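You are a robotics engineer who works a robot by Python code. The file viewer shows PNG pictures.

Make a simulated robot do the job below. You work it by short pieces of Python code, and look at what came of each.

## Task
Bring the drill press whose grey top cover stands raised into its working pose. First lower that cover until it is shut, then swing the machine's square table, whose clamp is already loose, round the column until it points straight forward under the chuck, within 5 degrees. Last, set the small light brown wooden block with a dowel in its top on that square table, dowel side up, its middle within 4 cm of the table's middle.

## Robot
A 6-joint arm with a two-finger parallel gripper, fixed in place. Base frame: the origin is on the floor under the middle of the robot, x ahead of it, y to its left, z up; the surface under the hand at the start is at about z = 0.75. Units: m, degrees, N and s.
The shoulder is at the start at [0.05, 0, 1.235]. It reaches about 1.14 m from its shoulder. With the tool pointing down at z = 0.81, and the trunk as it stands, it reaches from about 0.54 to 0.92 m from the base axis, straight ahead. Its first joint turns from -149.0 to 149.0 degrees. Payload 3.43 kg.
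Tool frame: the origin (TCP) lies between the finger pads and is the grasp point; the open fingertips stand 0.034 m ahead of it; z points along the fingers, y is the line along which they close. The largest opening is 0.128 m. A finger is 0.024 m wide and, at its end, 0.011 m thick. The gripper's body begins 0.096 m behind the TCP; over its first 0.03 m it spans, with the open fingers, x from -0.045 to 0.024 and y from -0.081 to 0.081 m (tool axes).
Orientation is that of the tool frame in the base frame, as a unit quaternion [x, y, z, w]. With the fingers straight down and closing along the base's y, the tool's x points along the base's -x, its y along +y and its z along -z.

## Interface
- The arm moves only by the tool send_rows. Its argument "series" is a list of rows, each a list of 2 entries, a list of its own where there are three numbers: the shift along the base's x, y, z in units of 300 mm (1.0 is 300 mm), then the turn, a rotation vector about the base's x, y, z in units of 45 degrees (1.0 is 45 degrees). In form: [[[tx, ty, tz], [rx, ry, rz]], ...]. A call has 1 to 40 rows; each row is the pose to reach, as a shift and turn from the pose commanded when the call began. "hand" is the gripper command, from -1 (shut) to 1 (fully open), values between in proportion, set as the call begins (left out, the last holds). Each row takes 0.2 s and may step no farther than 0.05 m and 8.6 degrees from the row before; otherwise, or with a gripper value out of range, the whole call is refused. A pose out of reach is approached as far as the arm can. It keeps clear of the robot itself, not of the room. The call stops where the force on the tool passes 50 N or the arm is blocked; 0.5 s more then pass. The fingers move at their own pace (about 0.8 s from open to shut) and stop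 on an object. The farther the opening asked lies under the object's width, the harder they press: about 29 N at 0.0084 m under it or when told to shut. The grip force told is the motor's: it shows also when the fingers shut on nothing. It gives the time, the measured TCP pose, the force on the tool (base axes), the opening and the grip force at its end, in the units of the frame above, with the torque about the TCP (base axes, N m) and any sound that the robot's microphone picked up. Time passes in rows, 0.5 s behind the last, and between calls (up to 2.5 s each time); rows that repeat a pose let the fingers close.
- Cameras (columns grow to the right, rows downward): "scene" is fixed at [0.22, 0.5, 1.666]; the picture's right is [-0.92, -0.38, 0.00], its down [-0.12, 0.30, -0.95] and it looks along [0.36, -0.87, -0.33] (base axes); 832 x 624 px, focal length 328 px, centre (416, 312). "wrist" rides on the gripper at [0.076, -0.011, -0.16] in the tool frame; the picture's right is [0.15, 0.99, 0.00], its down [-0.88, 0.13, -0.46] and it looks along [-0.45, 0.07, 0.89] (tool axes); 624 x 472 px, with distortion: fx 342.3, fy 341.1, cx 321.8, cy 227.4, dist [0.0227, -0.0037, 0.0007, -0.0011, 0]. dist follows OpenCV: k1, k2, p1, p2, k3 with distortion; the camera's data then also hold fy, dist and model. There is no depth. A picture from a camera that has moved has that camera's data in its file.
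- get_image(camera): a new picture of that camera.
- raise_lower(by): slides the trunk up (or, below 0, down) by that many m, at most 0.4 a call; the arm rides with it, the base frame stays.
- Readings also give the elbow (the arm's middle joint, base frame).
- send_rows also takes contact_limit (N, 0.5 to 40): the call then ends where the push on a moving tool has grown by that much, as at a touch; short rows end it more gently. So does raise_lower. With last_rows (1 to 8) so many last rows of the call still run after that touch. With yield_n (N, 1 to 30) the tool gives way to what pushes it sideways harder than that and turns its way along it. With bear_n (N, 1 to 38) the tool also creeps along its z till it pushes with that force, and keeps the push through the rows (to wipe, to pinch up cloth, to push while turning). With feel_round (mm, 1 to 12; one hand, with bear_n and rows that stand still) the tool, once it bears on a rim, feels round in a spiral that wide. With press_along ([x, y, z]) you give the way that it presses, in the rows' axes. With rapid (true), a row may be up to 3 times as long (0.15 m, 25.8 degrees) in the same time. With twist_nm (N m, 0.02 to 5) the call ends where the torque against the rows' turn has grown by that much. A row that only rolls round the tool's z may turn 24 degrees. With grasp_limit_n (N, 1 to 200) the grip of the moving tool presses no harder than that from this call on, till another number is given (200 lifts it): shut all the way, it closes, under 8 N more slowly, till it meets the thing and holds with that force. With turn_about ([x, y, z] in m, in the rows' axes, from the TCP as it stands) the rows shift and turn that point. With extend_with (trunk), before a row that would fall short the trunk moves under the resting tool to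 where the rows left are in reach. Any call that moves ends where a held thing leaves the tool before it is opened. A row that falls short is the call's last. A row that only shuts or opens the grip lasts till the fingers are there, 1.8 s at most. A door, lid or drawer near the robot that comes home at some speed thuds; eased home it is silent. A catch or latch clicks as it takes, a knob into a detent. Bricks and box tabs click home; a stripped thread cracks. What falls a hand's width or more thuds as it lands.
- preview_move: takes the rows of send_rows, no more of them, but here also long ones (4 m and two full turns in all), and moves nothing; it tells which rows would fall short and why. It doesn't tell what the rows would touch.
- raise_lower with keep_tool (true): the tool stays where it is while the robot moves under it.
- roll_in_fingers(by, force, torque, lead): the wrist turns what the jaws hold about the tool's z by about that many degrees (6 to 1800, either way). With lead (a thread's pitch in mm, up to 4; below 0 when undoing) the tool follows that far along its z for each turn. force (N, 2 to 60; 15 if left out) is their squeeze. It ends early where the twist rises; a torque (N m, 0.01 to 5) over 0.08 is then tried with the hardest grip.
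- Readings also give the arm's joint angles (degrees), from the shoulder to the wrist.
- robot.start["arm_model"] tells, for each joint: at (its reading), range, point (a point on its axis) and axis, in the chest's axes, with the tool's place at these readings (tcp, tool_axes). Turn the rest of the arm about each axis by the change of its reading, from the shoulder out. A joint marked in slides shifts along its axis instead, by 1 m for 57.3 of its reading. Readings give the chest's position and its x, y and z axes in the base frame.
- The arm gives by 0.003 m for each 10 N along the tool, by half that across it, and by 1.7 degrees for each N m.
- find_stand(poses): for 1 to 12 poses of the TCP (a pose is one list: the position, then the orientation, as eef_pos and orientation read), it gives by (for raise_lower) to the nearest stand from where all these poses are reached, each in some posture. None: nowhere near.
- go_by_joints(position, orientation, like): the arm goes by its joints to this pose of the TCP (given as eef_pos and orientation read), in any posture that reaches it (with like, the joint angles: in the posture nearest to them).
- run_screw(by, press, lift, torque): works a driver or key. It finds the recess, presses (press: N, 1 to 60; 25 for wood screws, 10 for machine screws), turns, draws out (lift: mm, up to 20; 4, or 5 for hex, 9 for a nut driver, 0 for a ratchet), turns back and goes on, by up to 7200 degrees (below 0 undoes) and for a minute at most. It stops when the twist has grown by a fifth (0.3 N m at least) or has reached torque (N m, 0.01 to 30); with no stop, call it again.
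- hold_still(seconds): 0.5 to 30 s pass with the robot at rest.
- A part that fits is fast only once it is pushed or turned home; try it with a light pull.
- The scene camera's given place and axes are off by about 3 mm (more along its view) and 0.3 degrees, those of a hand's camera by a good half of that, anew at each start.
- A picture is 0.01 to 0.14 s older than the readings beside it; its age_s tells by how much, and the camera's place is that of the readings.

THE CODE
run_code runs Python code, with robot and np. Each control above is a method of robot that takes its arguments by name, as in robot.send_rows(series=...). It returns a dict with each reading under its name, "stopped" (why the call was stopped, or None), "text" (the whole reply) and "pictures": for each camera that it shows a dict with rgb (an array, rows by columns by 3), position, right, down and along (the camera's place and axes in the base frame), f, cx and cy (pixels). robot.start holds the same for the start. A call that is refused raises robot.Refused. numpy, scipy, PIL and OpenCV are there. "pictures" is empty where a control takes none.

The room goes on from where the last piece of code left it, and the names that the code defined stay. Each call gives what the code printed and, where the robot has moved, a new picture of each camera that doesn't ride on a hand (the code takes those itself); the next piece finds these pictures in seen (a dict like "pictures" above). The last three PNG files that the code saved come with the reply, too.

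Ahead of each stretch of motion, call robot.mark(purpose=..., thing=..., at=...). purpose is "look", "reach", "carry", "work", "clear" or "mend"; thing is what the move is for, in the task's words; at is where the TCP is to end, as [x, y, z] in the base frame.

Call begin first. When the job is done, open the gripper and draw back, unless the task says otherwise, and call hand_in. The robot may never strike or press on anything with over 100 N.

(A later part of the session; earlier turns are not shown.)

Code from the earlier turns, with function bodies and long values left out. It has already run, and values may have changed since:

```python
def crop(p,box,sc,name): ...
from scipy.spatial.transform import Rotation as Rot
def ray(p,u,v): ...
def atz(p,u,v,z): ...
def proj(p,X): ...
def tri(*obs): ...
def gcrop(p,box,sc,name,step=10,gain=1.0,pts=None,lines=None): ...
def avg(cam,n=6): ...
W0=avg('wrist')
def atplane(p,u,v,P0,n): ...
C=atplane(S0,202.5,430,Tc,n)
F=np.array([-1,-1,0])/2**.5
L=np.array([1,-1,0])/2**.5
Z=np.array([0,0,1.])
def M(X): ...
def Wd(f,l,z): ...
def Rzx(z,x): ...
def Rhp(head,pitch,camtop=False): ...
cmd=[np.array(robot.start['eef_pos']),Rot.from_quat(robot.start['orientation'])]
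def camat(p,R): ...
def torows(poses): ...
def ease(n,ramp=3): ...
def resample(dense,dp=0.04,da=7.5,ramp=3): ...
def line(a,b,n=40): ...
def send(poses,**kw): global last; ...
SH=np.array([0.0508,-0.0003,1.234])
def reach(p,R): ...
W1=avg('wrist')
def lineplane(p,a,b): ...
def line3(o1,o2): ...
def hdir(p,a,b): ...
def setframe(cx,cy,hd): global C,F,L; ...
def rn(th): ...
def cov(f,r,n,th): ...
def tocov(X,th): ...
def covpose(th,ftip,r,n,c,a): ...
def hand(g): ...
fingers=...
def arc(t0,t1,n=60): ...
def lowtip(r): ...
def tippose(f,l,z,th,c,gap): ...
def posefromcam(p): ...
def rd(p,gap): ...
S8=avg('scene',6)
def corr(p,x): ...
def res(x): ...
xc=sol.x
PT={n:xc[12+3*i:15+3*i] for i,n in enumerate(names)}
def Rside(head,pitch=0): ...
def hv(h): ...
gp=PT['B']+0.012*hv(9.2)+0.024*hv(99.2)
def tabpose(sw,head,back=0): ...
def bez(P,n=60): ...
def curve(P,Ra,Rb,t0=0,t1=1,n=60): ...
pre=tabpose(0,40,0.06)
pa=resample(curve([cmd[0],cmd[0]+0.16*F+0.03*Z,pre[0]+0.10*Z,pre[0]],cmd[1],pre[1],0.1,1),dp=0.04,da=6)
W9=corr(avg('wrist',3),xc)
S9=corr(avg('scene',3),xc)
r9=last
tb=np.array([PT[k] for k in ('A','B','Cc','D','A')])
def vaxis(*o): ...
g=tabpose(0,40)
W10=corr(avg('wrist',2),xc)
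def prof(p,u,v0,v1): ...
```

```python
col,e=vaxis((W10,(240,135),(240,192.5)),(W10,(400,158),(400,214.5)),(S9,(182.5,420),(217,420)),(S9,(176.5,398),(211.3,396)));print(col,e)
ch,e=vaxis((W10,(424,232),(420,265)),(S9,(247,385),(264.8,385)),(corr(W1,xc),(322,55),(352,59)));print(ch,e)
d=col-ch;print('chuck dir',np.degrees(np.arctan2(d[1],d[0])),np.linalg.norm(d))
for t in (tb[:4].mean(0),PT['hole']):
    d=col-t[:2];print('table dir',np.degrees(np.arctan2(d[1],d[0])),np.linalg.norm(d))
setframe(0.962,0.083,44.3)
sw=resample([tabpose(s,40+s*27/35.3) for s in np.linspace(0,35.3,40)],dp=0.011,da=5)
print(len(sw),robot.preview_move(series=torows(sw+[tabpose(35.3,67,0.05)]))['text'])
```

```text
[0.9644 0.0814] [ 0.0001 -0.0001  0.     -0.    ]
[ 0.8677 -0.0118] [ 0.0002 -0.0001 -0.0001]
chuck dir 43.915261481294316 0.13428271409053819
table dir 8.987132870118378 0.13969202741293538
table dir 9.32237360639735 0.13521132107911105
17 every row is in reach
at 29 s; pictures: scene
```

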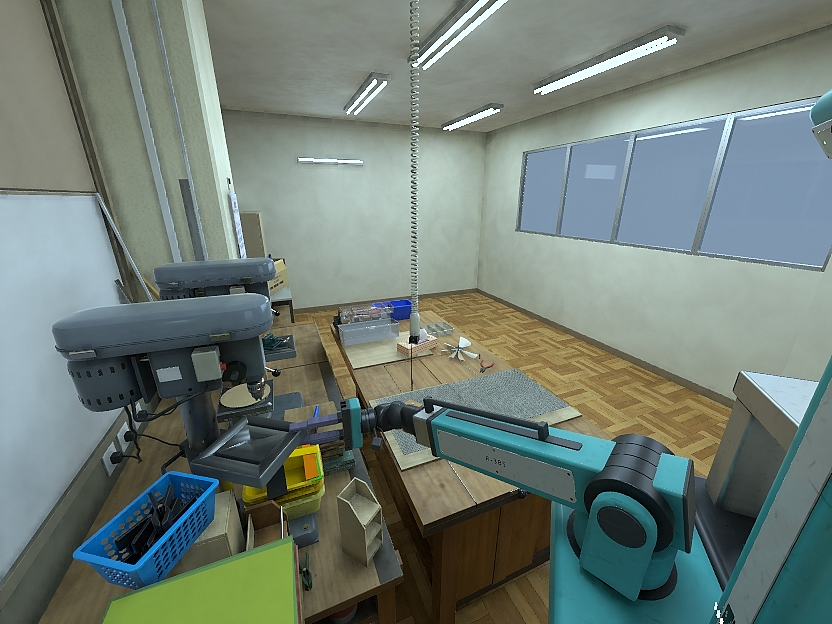

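```python
setframe(0.9644,0.0814,44.1)
sw=resample([tabpose(s,40+s*27/35.2) for s in np.linspace(0,35.2,40)],dp=0.011,da=5)
robot.mark(purpose='work',thing="drill press's square table",at=sw[-1][0].tolist())
send(sw)
W11=corr(avg('wrist',3),xc);S11=corr(avg('scene',6),xc);r11=last
def tbl(s): return C+Rot.from_euler('z',s,degrees=True).apply(tb-C)
gcrop(W11,(0,0,624,340),2,'a.png',step=20,gain=1.2,lines=[tbl(35)])
gcrop(S11,(170,360,330,480),8,'c.png',gain=1.4,step=10,lines=[tbl(35)],pts=[[*ch,1.115]])
```

```text
time: 32.3
eef_pos: [0.8471, -0.1336, 1.0996]
orientation: [0.137, 0.694, 0.694, 0.135]
ft_force: [-2.1, 3.2, -1.3]
wrist_torque: [0.04, 0.0, 0.31]
finger_gap: 0.033
grip_force: 17.6
joint angles: [27.2, 80.3, 0.0, 16.1, 89.2, -94.9, -9.8]
elbow: [0.6662, -0.3127, 1.114]
joints allow a turn about the tool's z of: [180.0, -160.0]
trunk travel left (down, up): [-0.71, 0.0]
chest position: [-0.0002, -0.0005, 1.2347]
chest axes: [[1.0, 0.0, -0.0004], [0.0, 1.0, -0.0002], [0.0004, 0.0002, 1.0]]
err mm [ 1.3732 -0.2712 -0.4   ] deg 0.8407862760135147
at 32 s; pictures: scene, a.png, c.png
```

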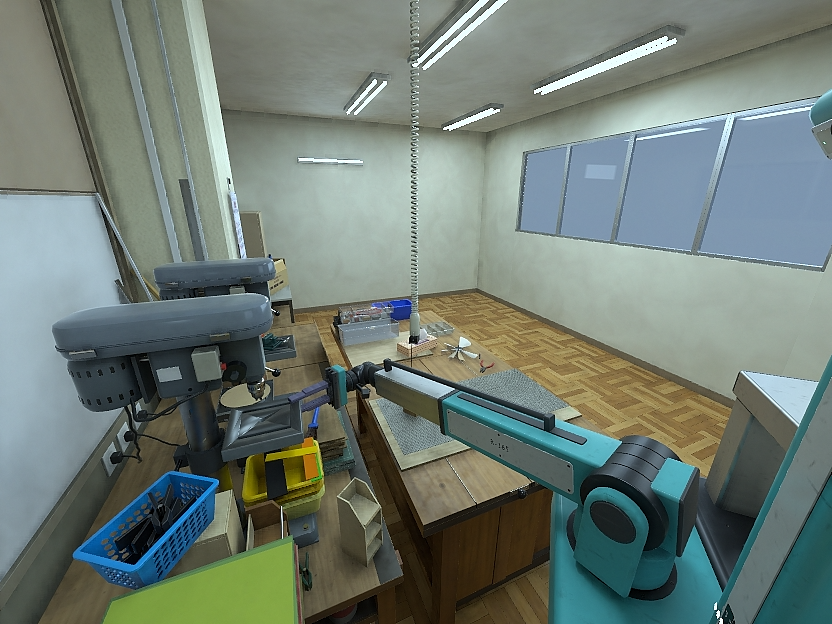

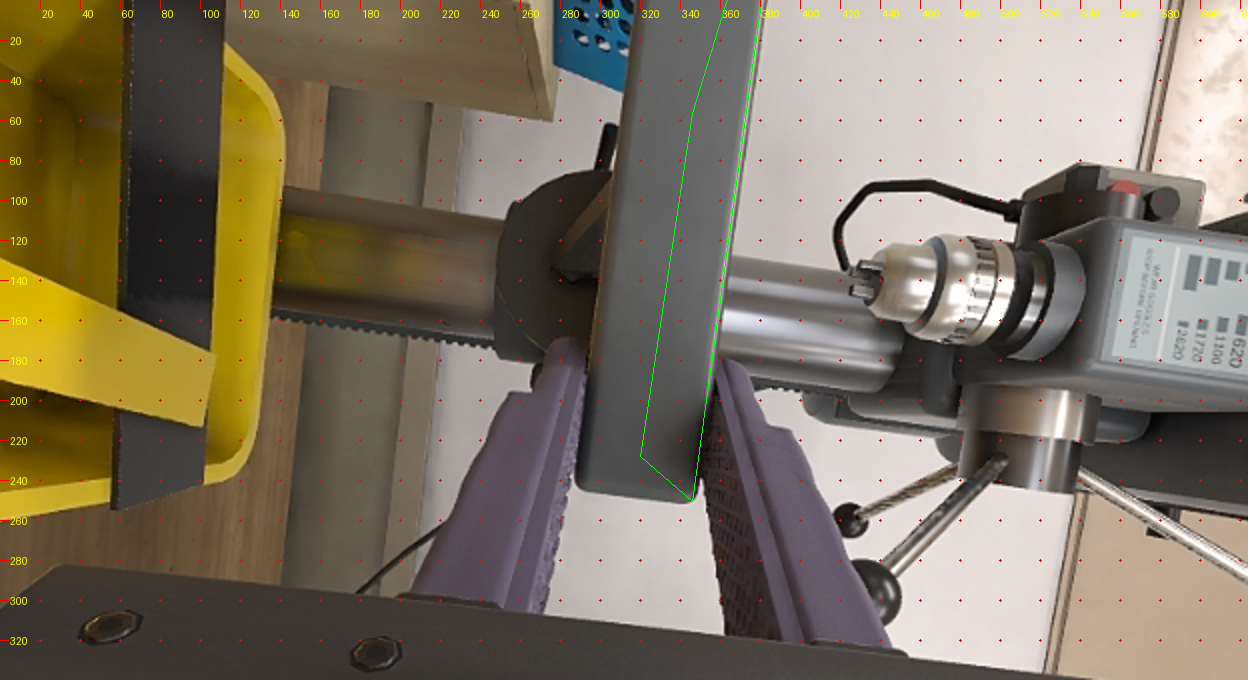

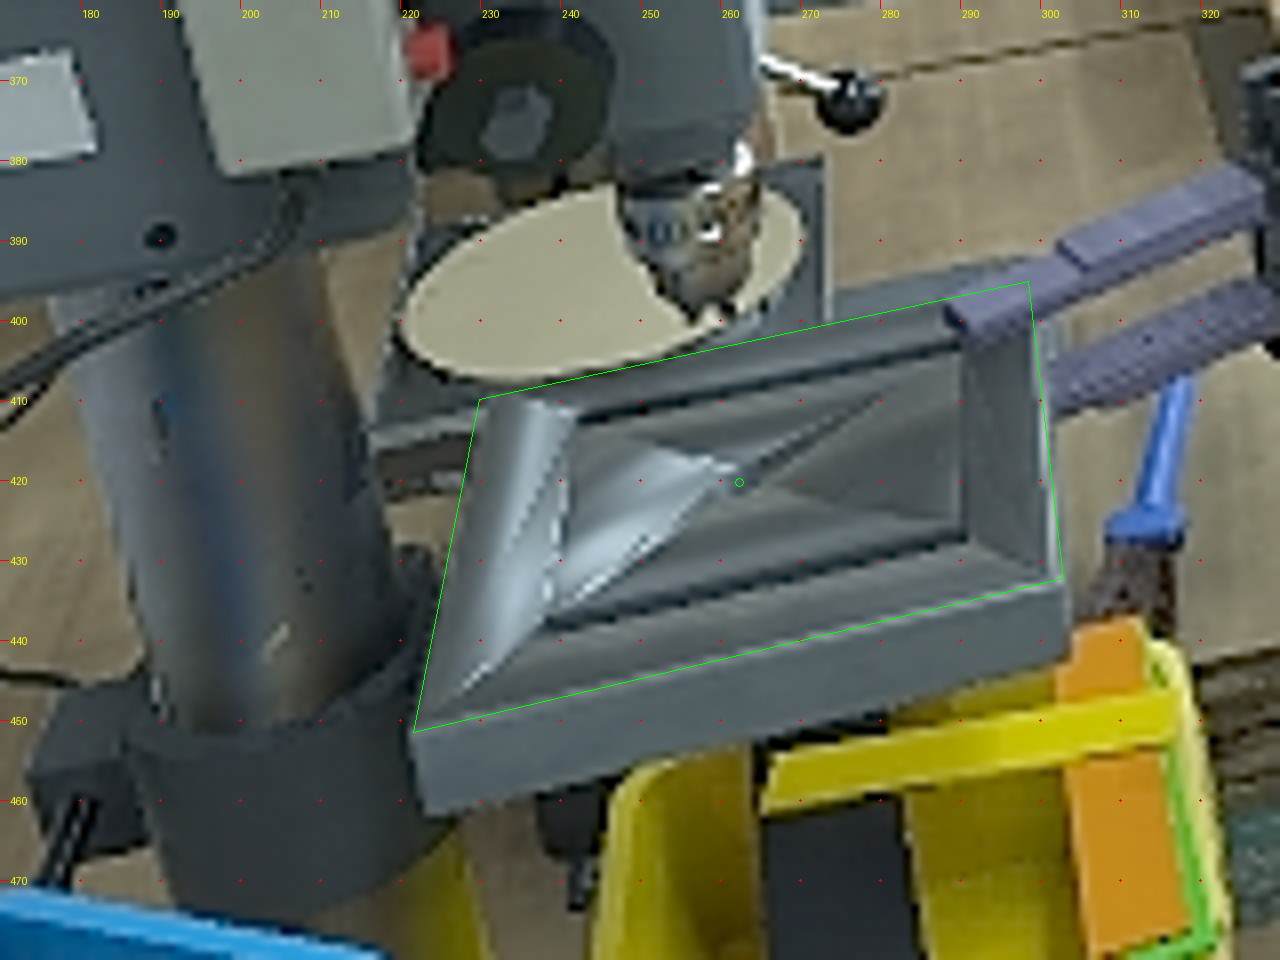

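```python
print('chuck tip',atplane(W11,424,139,np.r_[ch,0],hv(45)))
W0c=corr(W0,xc);S0c=corr(S8,xc)
gcrop(W0c,(120,10,200,90),11,'a.png',step=10)
gcrop(S0c,(392,385,436,425),22,'b.png',step=5)
gcrop(S0c,(340,280,600,540),4,'c.png',step=20)
```

```text
chuck tip [ 0.8689 -0.013   1.1789]
at 32 s; pictures: a.png, b.png, c.png
```

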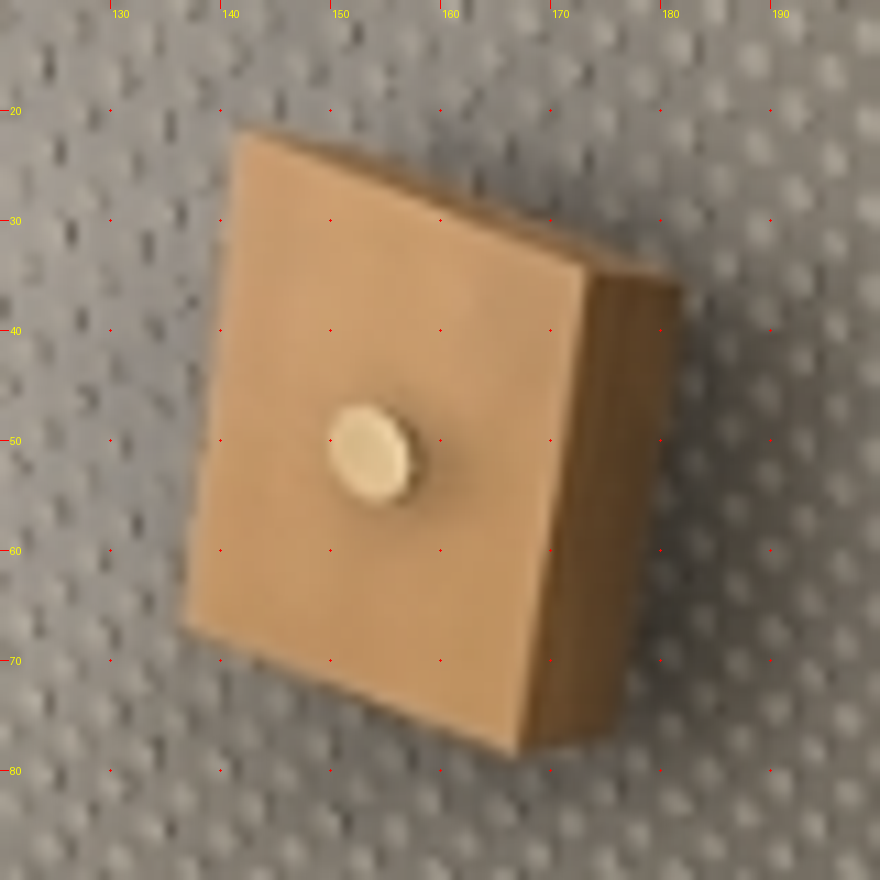

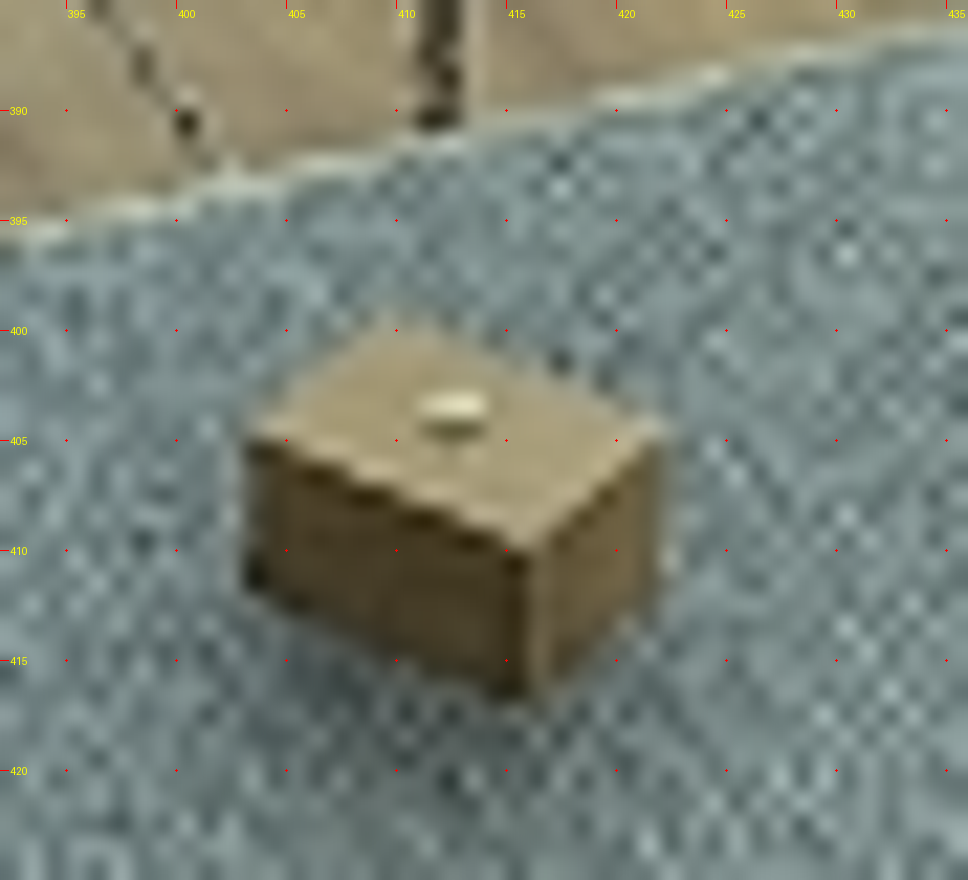

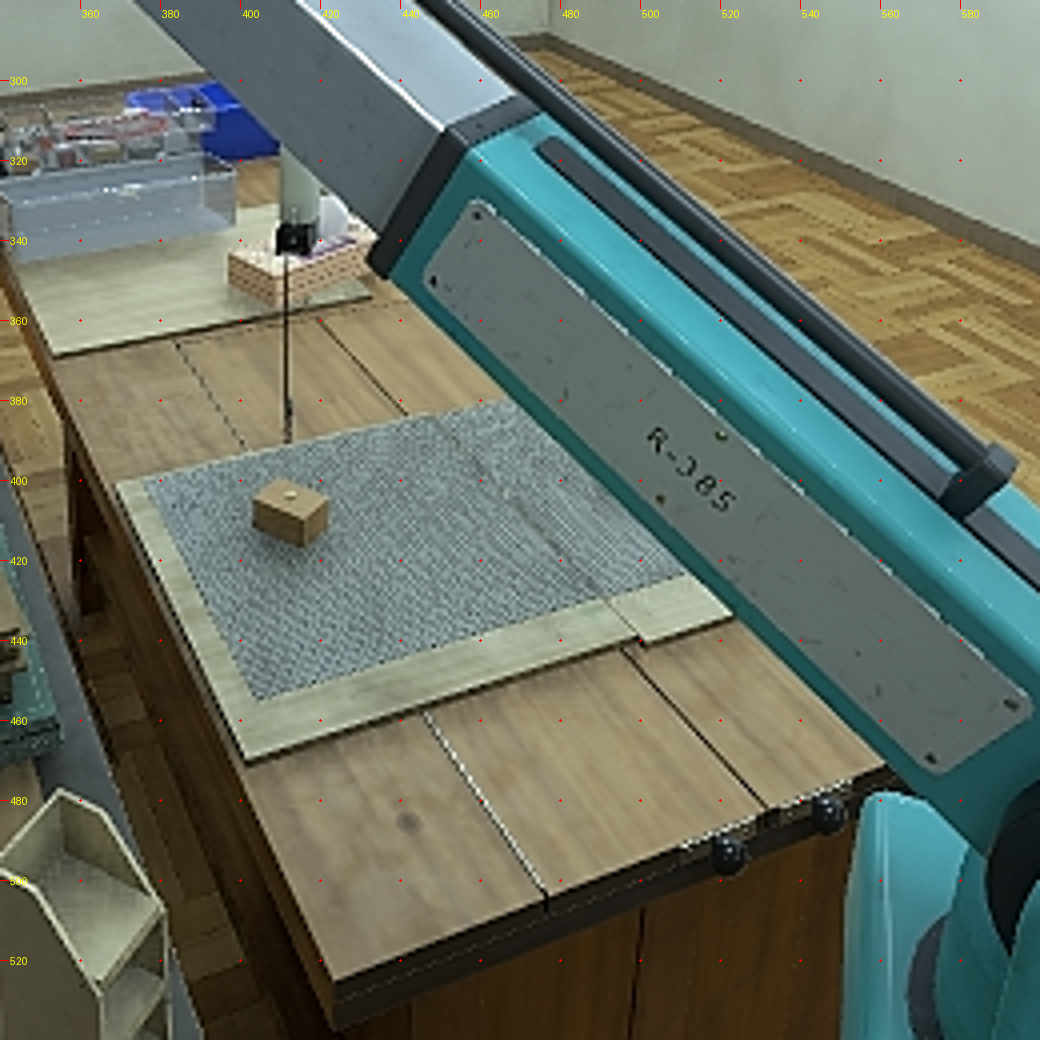

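```python
cs=[((422.3,404.5),(141.3,21.6)),((416,409.7),(173.3,34.3)),((403.2,404.7),(167,78.8)),((409.7,399.2),(136.5,66.8)),((416,417.2),(182,35.5)),((403.2,412),(175.5,76.5))]
BP=[]
for a,b in cs:
    X,e=tri((S0c,*a),(W0c,*b));BP.append(X);print(X,e)
zt=np.mean([b[2] for b in BP[:4]]);BT=np.array([atz(W0c,*b,zt) for a,b in cs[:4]]);bc=BT.mean(0);print(bc)
for i in range(4):
    d=BT[(i+1)%4]-BT[i];print(np.linalg.norm(d),np.degrees(np.arctan2(d[1],d[0])))
print('cable',tri((S0c,411.8,391),(W0c,83,80)),tri((S0c,411.8,380),(W0c,20,96)))
def ik(p,R,flip=False):
    w=p-0.246*R.apply([0,0,1])-SH;d=np.linalg.norm(w);az=np.arctan2(w[1],w[0]);el=np.arcsin(w[2]/d)
    e1=w/d;e2=np.array([np.sin(az),-np.cos(az),0]);e3=np.cross(e2,e1)
    z=R.apply([0,0,1]);y=R.apply([0,1,0]);b=-np.arccos(z@e1);ax=np.cross(e1,z)/np.sin(b)
    j5=np.arctan2(np.cross(e2,ax)@e1,e2@ax);j7=np.arctan2(np.cross(-ax,y)@z,-ax@y)
    return np.r_[np.degrees([-az,el+np.pi/2]),d,np.degrees([j5,b,j7])].round(2)
print(ik(*cmd))
for pitch in (35,40,45):
  for top in (True,False):
    gb=(np.r_[bc[:2],0.795],Rhp(3,pitch,top));pl=(Wd(0.15,0,1.145),Rhp(44,pitch,top))
    print(pitch,top,ik(*gb),ik(*pl),robot.preview_move(series=torows([tabpose(35.2,67,0.05),(gb[0]+[-.06,0,.08],gb[1]),gb,(Wd(0.33,0.02,1.15),pl[1]),pl]))['text'])
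```

```text
[ 0.6658 -0.6577  0.8041] [0.0002, 0.0002]
[ 0.6757 -0.608   0.807 ] [0.0001, 0.0001]
[ 0.744  -0.6237  0.8039] [0.0002, 0.0002]
[ 0.733  -0.6716  0.8055] [0.0, 0.0]
[ 0.6758 -0.6083  0.7682] [0.0, 0.0]
[ 0.7432 -0.6231  0.7663] [0.0006, 0.0006]
[ 0.7046 -0.6402  0.8051]
0.04964692956846991 78.38777904186283
0.06992346488172915 -11.78820382715882
0.04995432261545314 -102.72866028689782
0.06895171557756075 167.96176265247107
cable (array([ 0.7718, -0.7831,  0.773 ]), [0.0013, 0.0013]) (array([ 0.8242, -0.913 ,  0.7521]), [0.0018, 0.0018])
[ 27.22  80.32   0.8   89.29 -94.16  -9.7 ]
35 True [ 55.17  69.4    0.85  61.06 -52.69  89.63] [ 13.83  94.38   0.68  48.88 -66.98 113.5 ] every row is in reach
35 False [ 55.17  69.4    0.85  61.06 -52.69 -90.37] [ 13.83  94.38   0.68  48.88 -66.98 -66.5 ] every row is in reach
40 True [ 54.38  70.64   0.85  53.95 -52.94  95.25] [ 12.91  95.74   0.69  43.28 -69.4  117.06] every row is in reach
40 False [ 54.38  70.64   0.85  53.95 -52.94 -84.75] [ 12.91  95.74   0.69  43.28 -69.4  -62.94] every row is in reach
45 True [ 53.51  71.82   0.85  46.99 -53.75 100.73] [ 11.91  96.96   0.7   37.98 -72.08 120.24] every row is in reach
45 False [ 53.51  71.82   0.85  46.99 -53.75 -79.27] [ 11.91  96.96   0.7   37.98 -72.08 -59.76] every row is in reach
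at 32 s; pictures: scene
```

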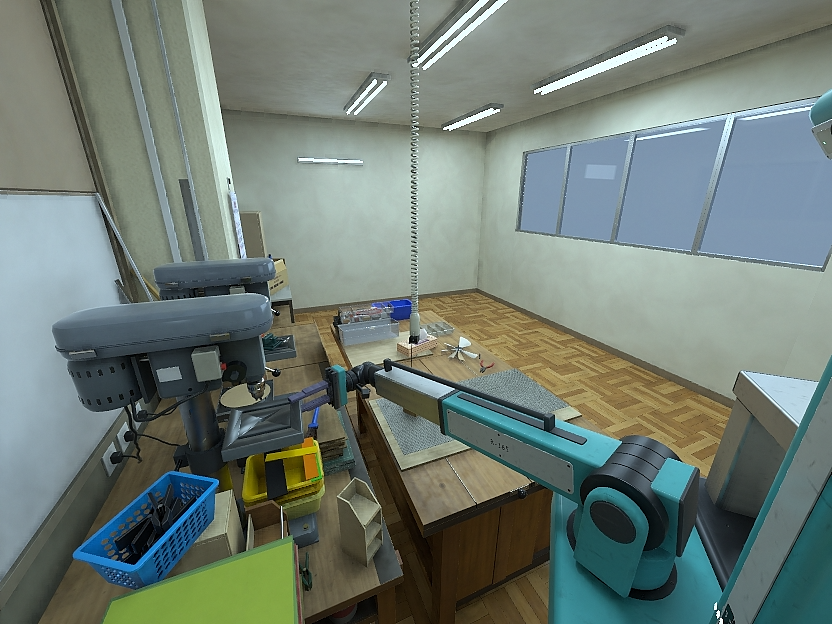

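```python
Rb=Rhp(-12,35,True);gb=np.r_[bc[:2],0.802]-0.013*hv(-12)
pre=gb-0.035*hv(-12)+0.055*Z
pa=resample(curve([cmd[0],cmd[0]-0.17*hv(62),pre-0.03*hv(-12)+0.15*Z+[0,0.05,0],pre],cmd[1],Rb,0.08,0.97),dp=0.04,da=8)
for p,R in pa: print(p,M(p+R.apply([0,0,0.034]))[:2],ik(p,R))
pv=robot.preview_move(series=torows(pa))['text'];print(pv)
if 'every row' in pv:
    robot.mark(purpose='clear',thing="drill press's square table",at=cmd[0].tolist())
    send([tuple(cmd)],hand=hand(0.08))
    robot.mark(purpose='reach',thing='small light brown wooden block',at=pre.tolist())
    send(pa)
    W12=corr(avg('wrist',3),xc);S12=corr(avg('scene',6),xc);r12=last
    gcrop(W12,(140,40,500,340),3.5,'a.png',step=20,lines=[np.r_[BT,BT[:1]]])
    gcrop(S12,(170,360,330,480),6,'c.png',gain=1.4,step=10,lines=[tbl(35)],pts=[[*ch,1.115]])
```

```text
[ 0.842  -0.1403  1.0999] [0.2109 0.0608] [ 27.8   80.32   0.8   89.19 -94.73  -9.72]
[ 0.8322 -0.1591  1.0992] [0.231  0.0675] [ 29.34  80.27   0.8   88.92 -96.25  -9.79]
[ 0.8165 -0.1896  1.0964] [0.2634 0.0787] [ 31.85  80.03   0.8   88.69 -98.37  -9.63]
[ 0.7989 -0.2248  1.0913] [0.3    0.0931] [ 34.83  79.26   0.79  89.56 -98.93  -7.4 ]
[ 0.7817 -0.2599  1.0846] [0.336  0.1089] [ 37.86  78.15   0.78  91.17 -97.75  -3.34]
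[ 0.7666 -0.2914  1.0771] [0.3681 0.1242] [ 40.59  76.99   0.77  92.84 -95.39   1.51]
[ 0.7539 -0.3187  1.0697] [0.3958 0.1382] [ 42.88  75.98   0.76  94.17 -92.43   6.41]
[ 0.7426 -0.3434  1.0621] [0.421  0.1515] [ 44.88  75.12   0.75  95.12 -89.04  11.37]
[ 0.7323 -0.3666  1.0543] [0.4448 0.1642] [ 46.64  74.41   0.74  95.68 -85.3   16.42]
[ 0.7227 -0.3887  1.0462] [0.4676 0.1766] [ 48.19  73.86   0.72  95.79 -81.28  21.61]
[ 0.7137 -0.4099  1.0377] [0.4896 0.1887] [ 49.55  73.48   0.71  95.44 -77.02  27.  ]
[ 0.7052 -0.4306  1.0288] [0.5111 0.2004] [ 50.71  73.27   0.7   94.55 -72.59  32.68]
[ 0.6971 -0.4508  1.0193] [0.5323 0.212 ] [ 51.69  73.22   0.69  93.07 -68.06  38.74]
[ 0.6895 -0.4708  1.0092] [0.5531 0.2233] [ 52.49  73.32   0.68  90.9  -63.51  45.3 ]
[ 0.6822 -0.4906  0.9982] [0.5738 0.2344] [ 53.12  73.54   0.68  87.92 -59.04  52.48]
[ 0.6754 -0.5105  0.9862] [0.5945 0.2455] [ 53.6   73.86   0.68  84.03 -54.81  60.42]
[ 0.669  -0.5306  0.9728] [0.6151 0.2566] [ 53.94  74.23   0.68  79.13 -50.96  69.22]
[ 0.6631 -0.5513  0.9571] [0.6358 0.2681] [ 54.19  74.56   0.68  73.19 -47.67  78.9 ]
[ 0.6579 -0.5734  0.9379] [0.657  0.2805] [ 54.38  74.73   0.69  66.37 -45.1   89.29]
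[ 0.6541 -0.5983  0.9113] [0.6791 0.2956] [ 54.59  74.41   0.71  59.37 -43.31  99.49]
[ 0.6541 -0.6178  0.883 ] [0.6937 0.3094] [ 54.86  73.33   0.74  56.38 -42.35 103.76]
[ 0.6563 -0.6273  0.8643] [0.6989 0.3177] [ 55.08  72.23   0.75  56.98 -41.86 102.9 ]
[ 0.6576 -0.6303  0.857 ] [0.7    0.3207] [ 55.13  71.78   0.75  57.42 -41.66 102.29]
every row is in reach
time: 34.8
eef_pos: [0.8457, -0.1343, 1.099]
orientation: [0.139, 0.693, 0.693, 0.141]
ft_force: [-0.7, 0.4, -0.2]
mean force: [0.17, 0.35, -1.26]
wrist_torque: [0.0, -0.01, -0.04]
finger_gap: 0.0802
grip_force: 0.0
joint angles: [27.2, 80.2, 0.0, 16.0, 89.3, -94.4, -9.9]
elbow: [0.6641, -0.3154, 1.1169]
joints allow a turn about the tool's z of: [180.0, -160.0]
trunk travel left (down, up): [-0.71, 0.0]
chest position: [-0.0007, -0.0007, 1.2347]
chest axes: [[1.0, 0.0, 0.0], [0.0, 1.0, 0.0], [0.0, 0.0, 1.0]]
err mm [-0.0268 -0.9712 -1.    ] deg 0.22609012769951828
time: 39.9
eef_pos: [0.6597, -0.6316, 0.8573]
orientation: [0.882, -0.093, 0.46, 0.048]
ft_force: [0.6, 0.4, 0.3]
wrist_torque: [0.03, -0.02, 0.0]
finger_gap: 0.0802
grip_force: 0.1
joint angles: [55.0, 71.8, 0.0, 13.6, 57.5, -41.5, 102.3]
elbow: [0.4065, -0.5143, 1.0288]
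joints allow a turn about the tool's z of: [70.0, -270.0]
trunk travel left (down, up): [-0.71, 0.0]
chest position: [-0.0009, -0.0007, 1.2348]
chest axes: [[1.0, 0.0, 0.0002], [0.0, 1.0, 0.0], [-0.0002, 0.0, 1.0]]
err mm [ 2.0803 -1.3444  0.3   ] deg 0.0976415254317875
at 40 s; pictures: scene, a.png, c.png
```

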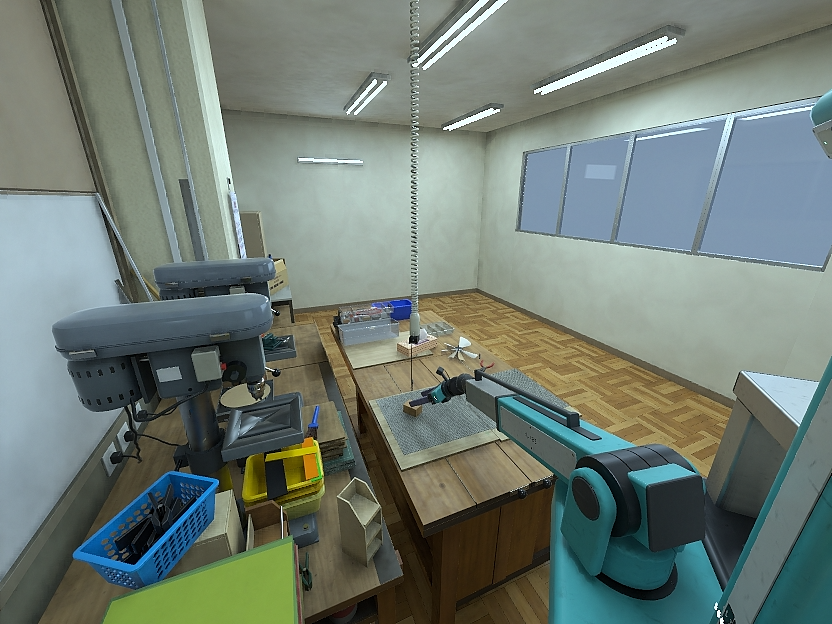

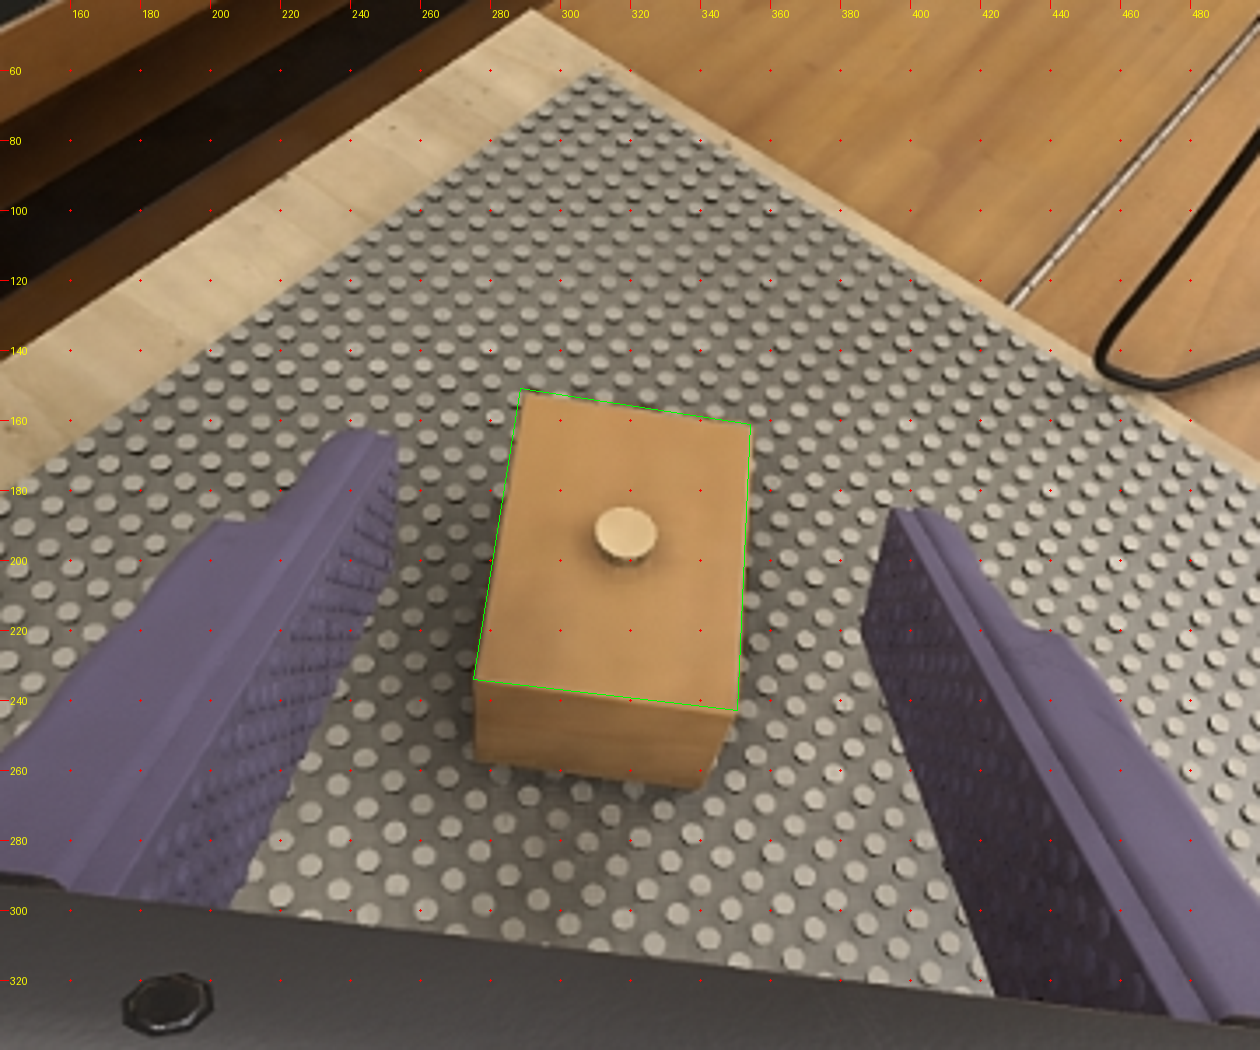

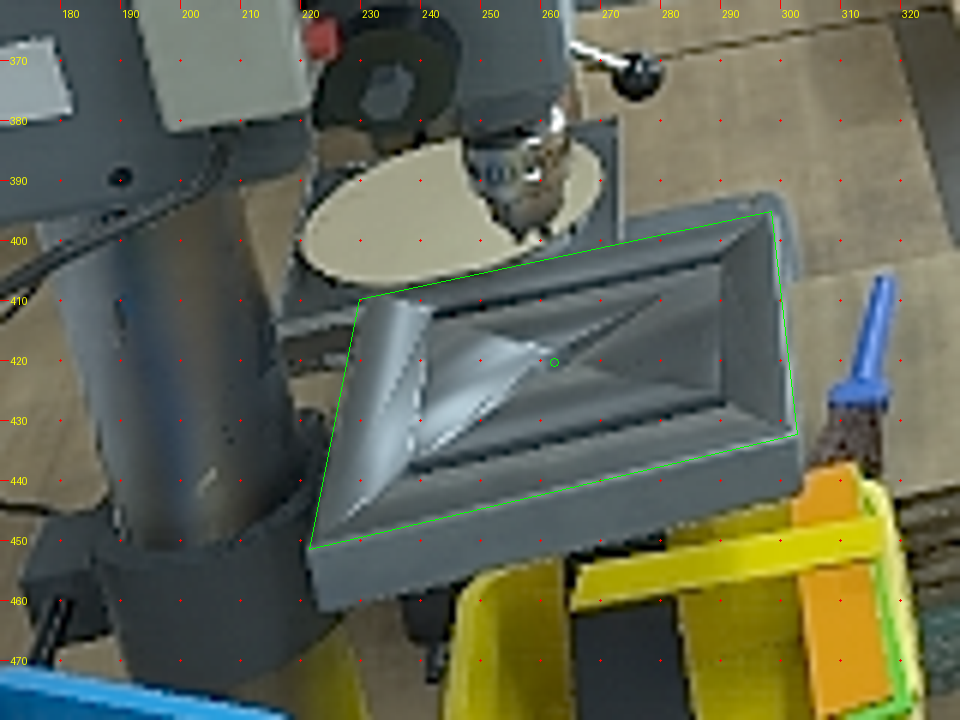

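```python
print('bottom',tri((W0c,182,35.5),(W12,276,257)))
robot.mark(purpose='reach',thing='small light brown wooden block',at=gb.tolist())
send(resample(line(cmd,(gb,Rb)),dp=0.018,ramp=2))
send([(gb,Rb)],hand=-1,grasp_limit_n=20)
W13=corr(avg('wrist',3),xc);r13=last
gcrop(W13,(140,40,500,340),3,'a.png',step=20,lines=[np.r_[BT,BT[:1]]])
```

```text
bottom (array([ 0.6759, -0.6093,  0.7654]), [0.0, 0.0])
time: 41.3
eef_pos: [0.6936, -0.6387, 0.8026]
orientation: [0.882, -0.093, 0.46, 0.049]
ft_force: [1.0, -0.8, -0.5]
wrist_torque: [0.0, 0.0, -0.05]
finger_gap: 0.0802
grip_force: 0.0
joint angles: [53.2, 68.6, 0.0, 16.0, 60.3, -38.4, 99.5]
elbow: [0.4386, -0.5224, 0.9802]
joints allow a turn about the tool's z of: [70.0, -270.0]
trunk travel left (down, up): [-0.71, 0.0]
chest position: [-0.0008, -0.0007, 1.2347]
chest axes: [[1.0, 0.0, 0.0001], [0.0, 1.0, 0.0], [-0.0001, 0.0, 1.0]]
err mm [ 1.7452 -1.1675  0.6   ] deg 0.12387876413723768
time: 43.5
eef_pos: [0.6932, -0.6387, 0.8026]
orientation: [0.882, -0.093, 0.459, 0.049]
ft_force: [0.4, 0.2, 0.3]
mean force: [0.22, -0.07, 0.2]
wrist_torque: [-0.01, 0.02, -0.03]
finger_gap: 0.0495
grip_force: 17.3
joint angles: [53.2, 68.6, 0.0, 16.0, 60.3, -38.4, 99.4]
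elbow: [0.4386, -0.5224, 0.9802]
joints allow a turn about the tool's z of: [70.0, -270.0]
trunk travel left (down, up): [-0.71, 0.0]
chest position: [-0.0008, -0.0007, 1.2347]
chest axes: [[1.0, 0.0, 0.0001], [0.0, 1.0, 0.0], [-0.0001, 0.0, 1.0]]
err mm [ 1.3452 -1.1675  0.6   ] deg 0.09308798806659702
at 44 s; pictures: scene, a.png
```

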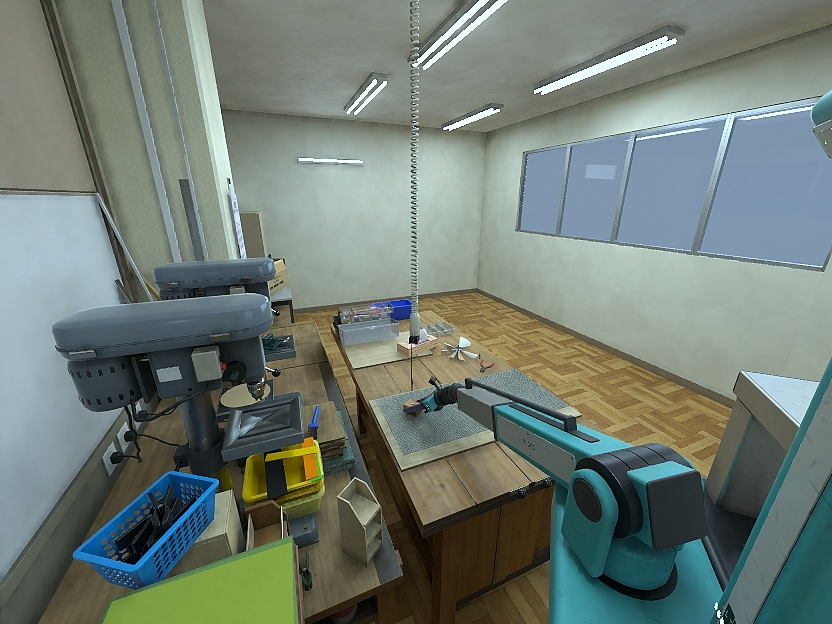

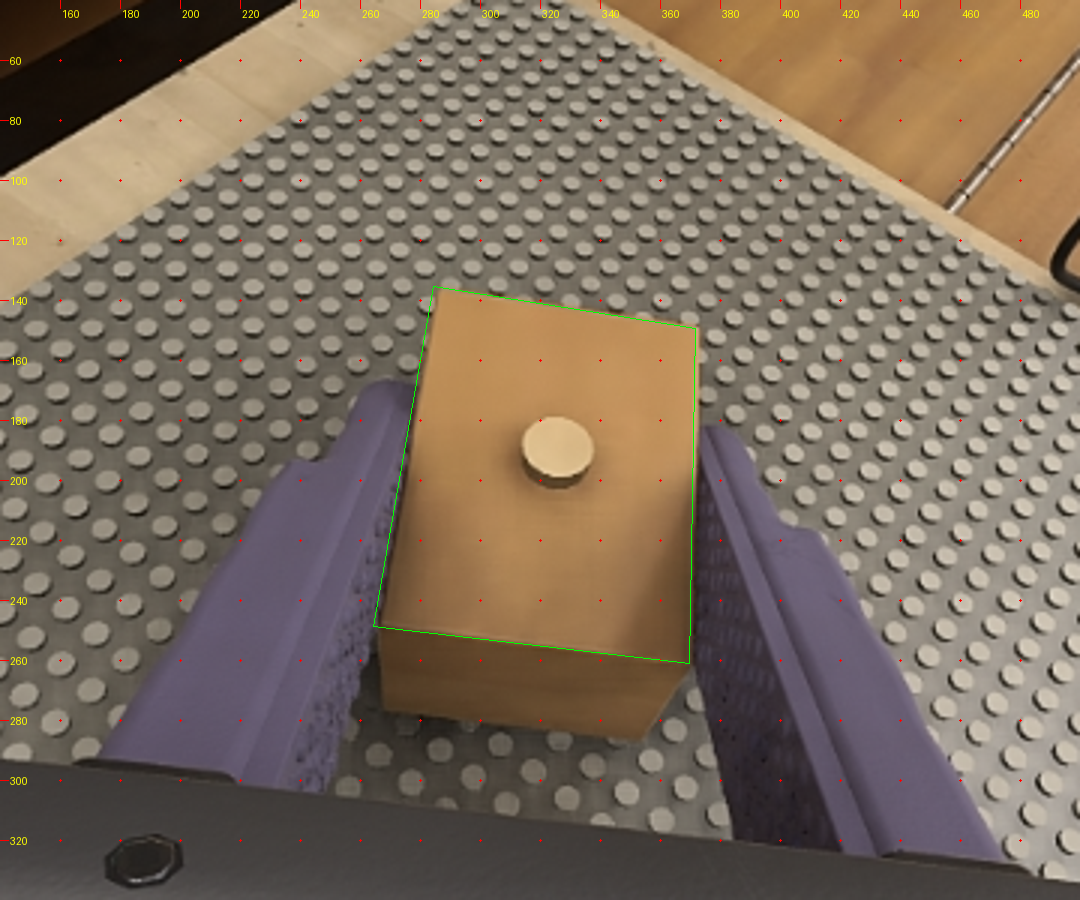

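```python
Rp=Rhp(44.1,35,True);pp=Wd(0.255,0,1.168)
pa=resample(curve([cmd[0],cmd[0]+0.28*Z,pp+0.22*F+0.04*Z+0.02*L,pp],cmd[1],Rp,0.1,0.92),dp=0.042,da=7)
for p,R in pa: print(p,M(p)[:2],ik(p,R))
pv=robot.preview_move(series=torows(pa))['text'];print(pv)
if 'every row' in pv:
    robot.mark(purpose='carry',thing='small light brown wooden block',at=pp.tolist())
    send(pa)
    W14=corr(avg('wrist',3),xc);S14=corr(avg('scene',4),xc);r14=last
    gcrop(W14,(0,0,624,340),2.3,'a.png',step=20,lines=[tbl(35),np.array([Wd(0.03,0,1.115),Wd(0.23,0,1.115)])],pts=[[*ch,1.177],[*ch,1.115]])
    gcrop(S14,(170,320,390,480),6,'c.png',gain=1.4,step=10)
```

```text
[ 0.6918 -0.6373  0.8103] [0.6959 0.3265] [ 53.28  69.16   0.79  59.6  -38.8  100.24]
[ 0.6916 -0.636   0.8323] [0.6951 0.3254] [ 53.23  70.63   0.79  58.04 -39.52 102.27]
[ 0.6909 -0.6303  0.8677] [0.6917 0.3207] [ 53.01  72.99   0.77  55.63 -40.64 105.52]
[ 0.6895 -0.6184  0.9072] [0.6844 0.3112] [ 52.6   75.67   0.75  53.12 -42.11 108.9 ]
[ 0.6877 -0.601   0.9447] [0.6736 0.2975] [ 52.2   78.3    0.73  51.39 -44.63 110.91]
[ 0.6858 -0.5789  0.9796] [0.6596 0.2802] [ 51.79  80.85   0.71  50.46 -48.02 111.65]
[ 0.684  -0.5527  1.0115] [0.6426 0.2602] [ 51.31  83.29   0.7   50.15 -52.02 111.44]
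[ 0.6826 -0.5232  1.0405] [0.6231 0.238 ] [ 50.69  85.59   0.68  50.25 -56.4  110.63]
[ 0.6818 -0.491   1.0664] [0.6013 0.2143] [ 49.87  87.73   0.67  50.6  -60.94 109.5 ]
[ 0.6818 -0.4566  1.0895] [0.5773 0.1897] [ 48.78  89.7    0.66  51.07 -65.43 108.25]
[ 0.6829 -0.4205  1.1097] [0.5514 0.1646] [ 47.39  91.49   0.65  51.58 -69.69 107.04]
[ 0.6853 -0.3832  1.1273] [0.5237 0.1394] [ 45.65  93.08   0.64  52.06 -73.55 105.96]
[ 0.6892 -0.3448  1.1422] [0.4942 0.1145] [ 43.54  94.46   0.63  52.49 -76.88 105.11]
[ 0.695  -0.3057  1.1546] [0.4629 0.0905] [ 41.05  95.61   0.63  52.82 -79.51 104.54]
[ 0.7029 -0.2663  1.1642] [0.4297 0.0677] [ 38.2   96.52   0.63  53.02 -81.3  104.33]
[ 0.7135 -0.2268  1.1709] [0.3947 0.0467] [ 35.01  97.16   0.63  53.04 -82.06 104.55]
[ 0.7272 -0.188   1.1746] [0.3578 0.0284] [ 31.55  97.51   0.63  52.83 -81.63 105.32]
[ 0.7446 -0.1505  1.175 ] [0.3192 0.0135] [ 27.87  97.53   0.63  52.29 -79.78 106.78]
[ 0.7631 -0.1199  1.1724] [0.2847 0.0044] [ 24.6   97.25   0.63  51.52 -77.13 108.55]
[ 0.7761 -0.1024  1.1694] [0.2631 0.0009] [ 22.65  96.93   0.63  51.05 -75.42 109.53]
[ 0.7813 -0.0961  1.168 ] [ 0.255 -0.   ] [ 21.94  96.78   0.64  50.88 -74.78 109.87]
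every row is in reach
time: 48.2
eef_pos: [0.7822, -0.0977, 1.1678]
orientation: [0.821, 0.333, 0.43, -0.173]
ft_force: [0.0, -0.1, -0.7]
wrist_torque: [-0.02, 0.03, 0.0]
finger_gap: 0.0495
grip_force: 17.2
joint angles: [22.1, 96.6, 0.0, 6.7, 51.1, -74.6, 109.5]
elbow: [0.5432, -0.1968, 1.2968]
joints allow a turn about the tool's z of: [60.0, -280.0]
trunk travel left (down, up): [-0.71, 0.0]
chest position: [-0.0007, -0.0007, 1.2347]
chest axes: [[1.0, 0.0, 0.0], [0.0, 1.0, 0.0], [0.0, 0.0, 1.0]]
err mm [ 0.9222 -1.6422 -0.2   ] deg 0.2684892188867386
at 48 s; pictures: scene, a.png, c.png
```

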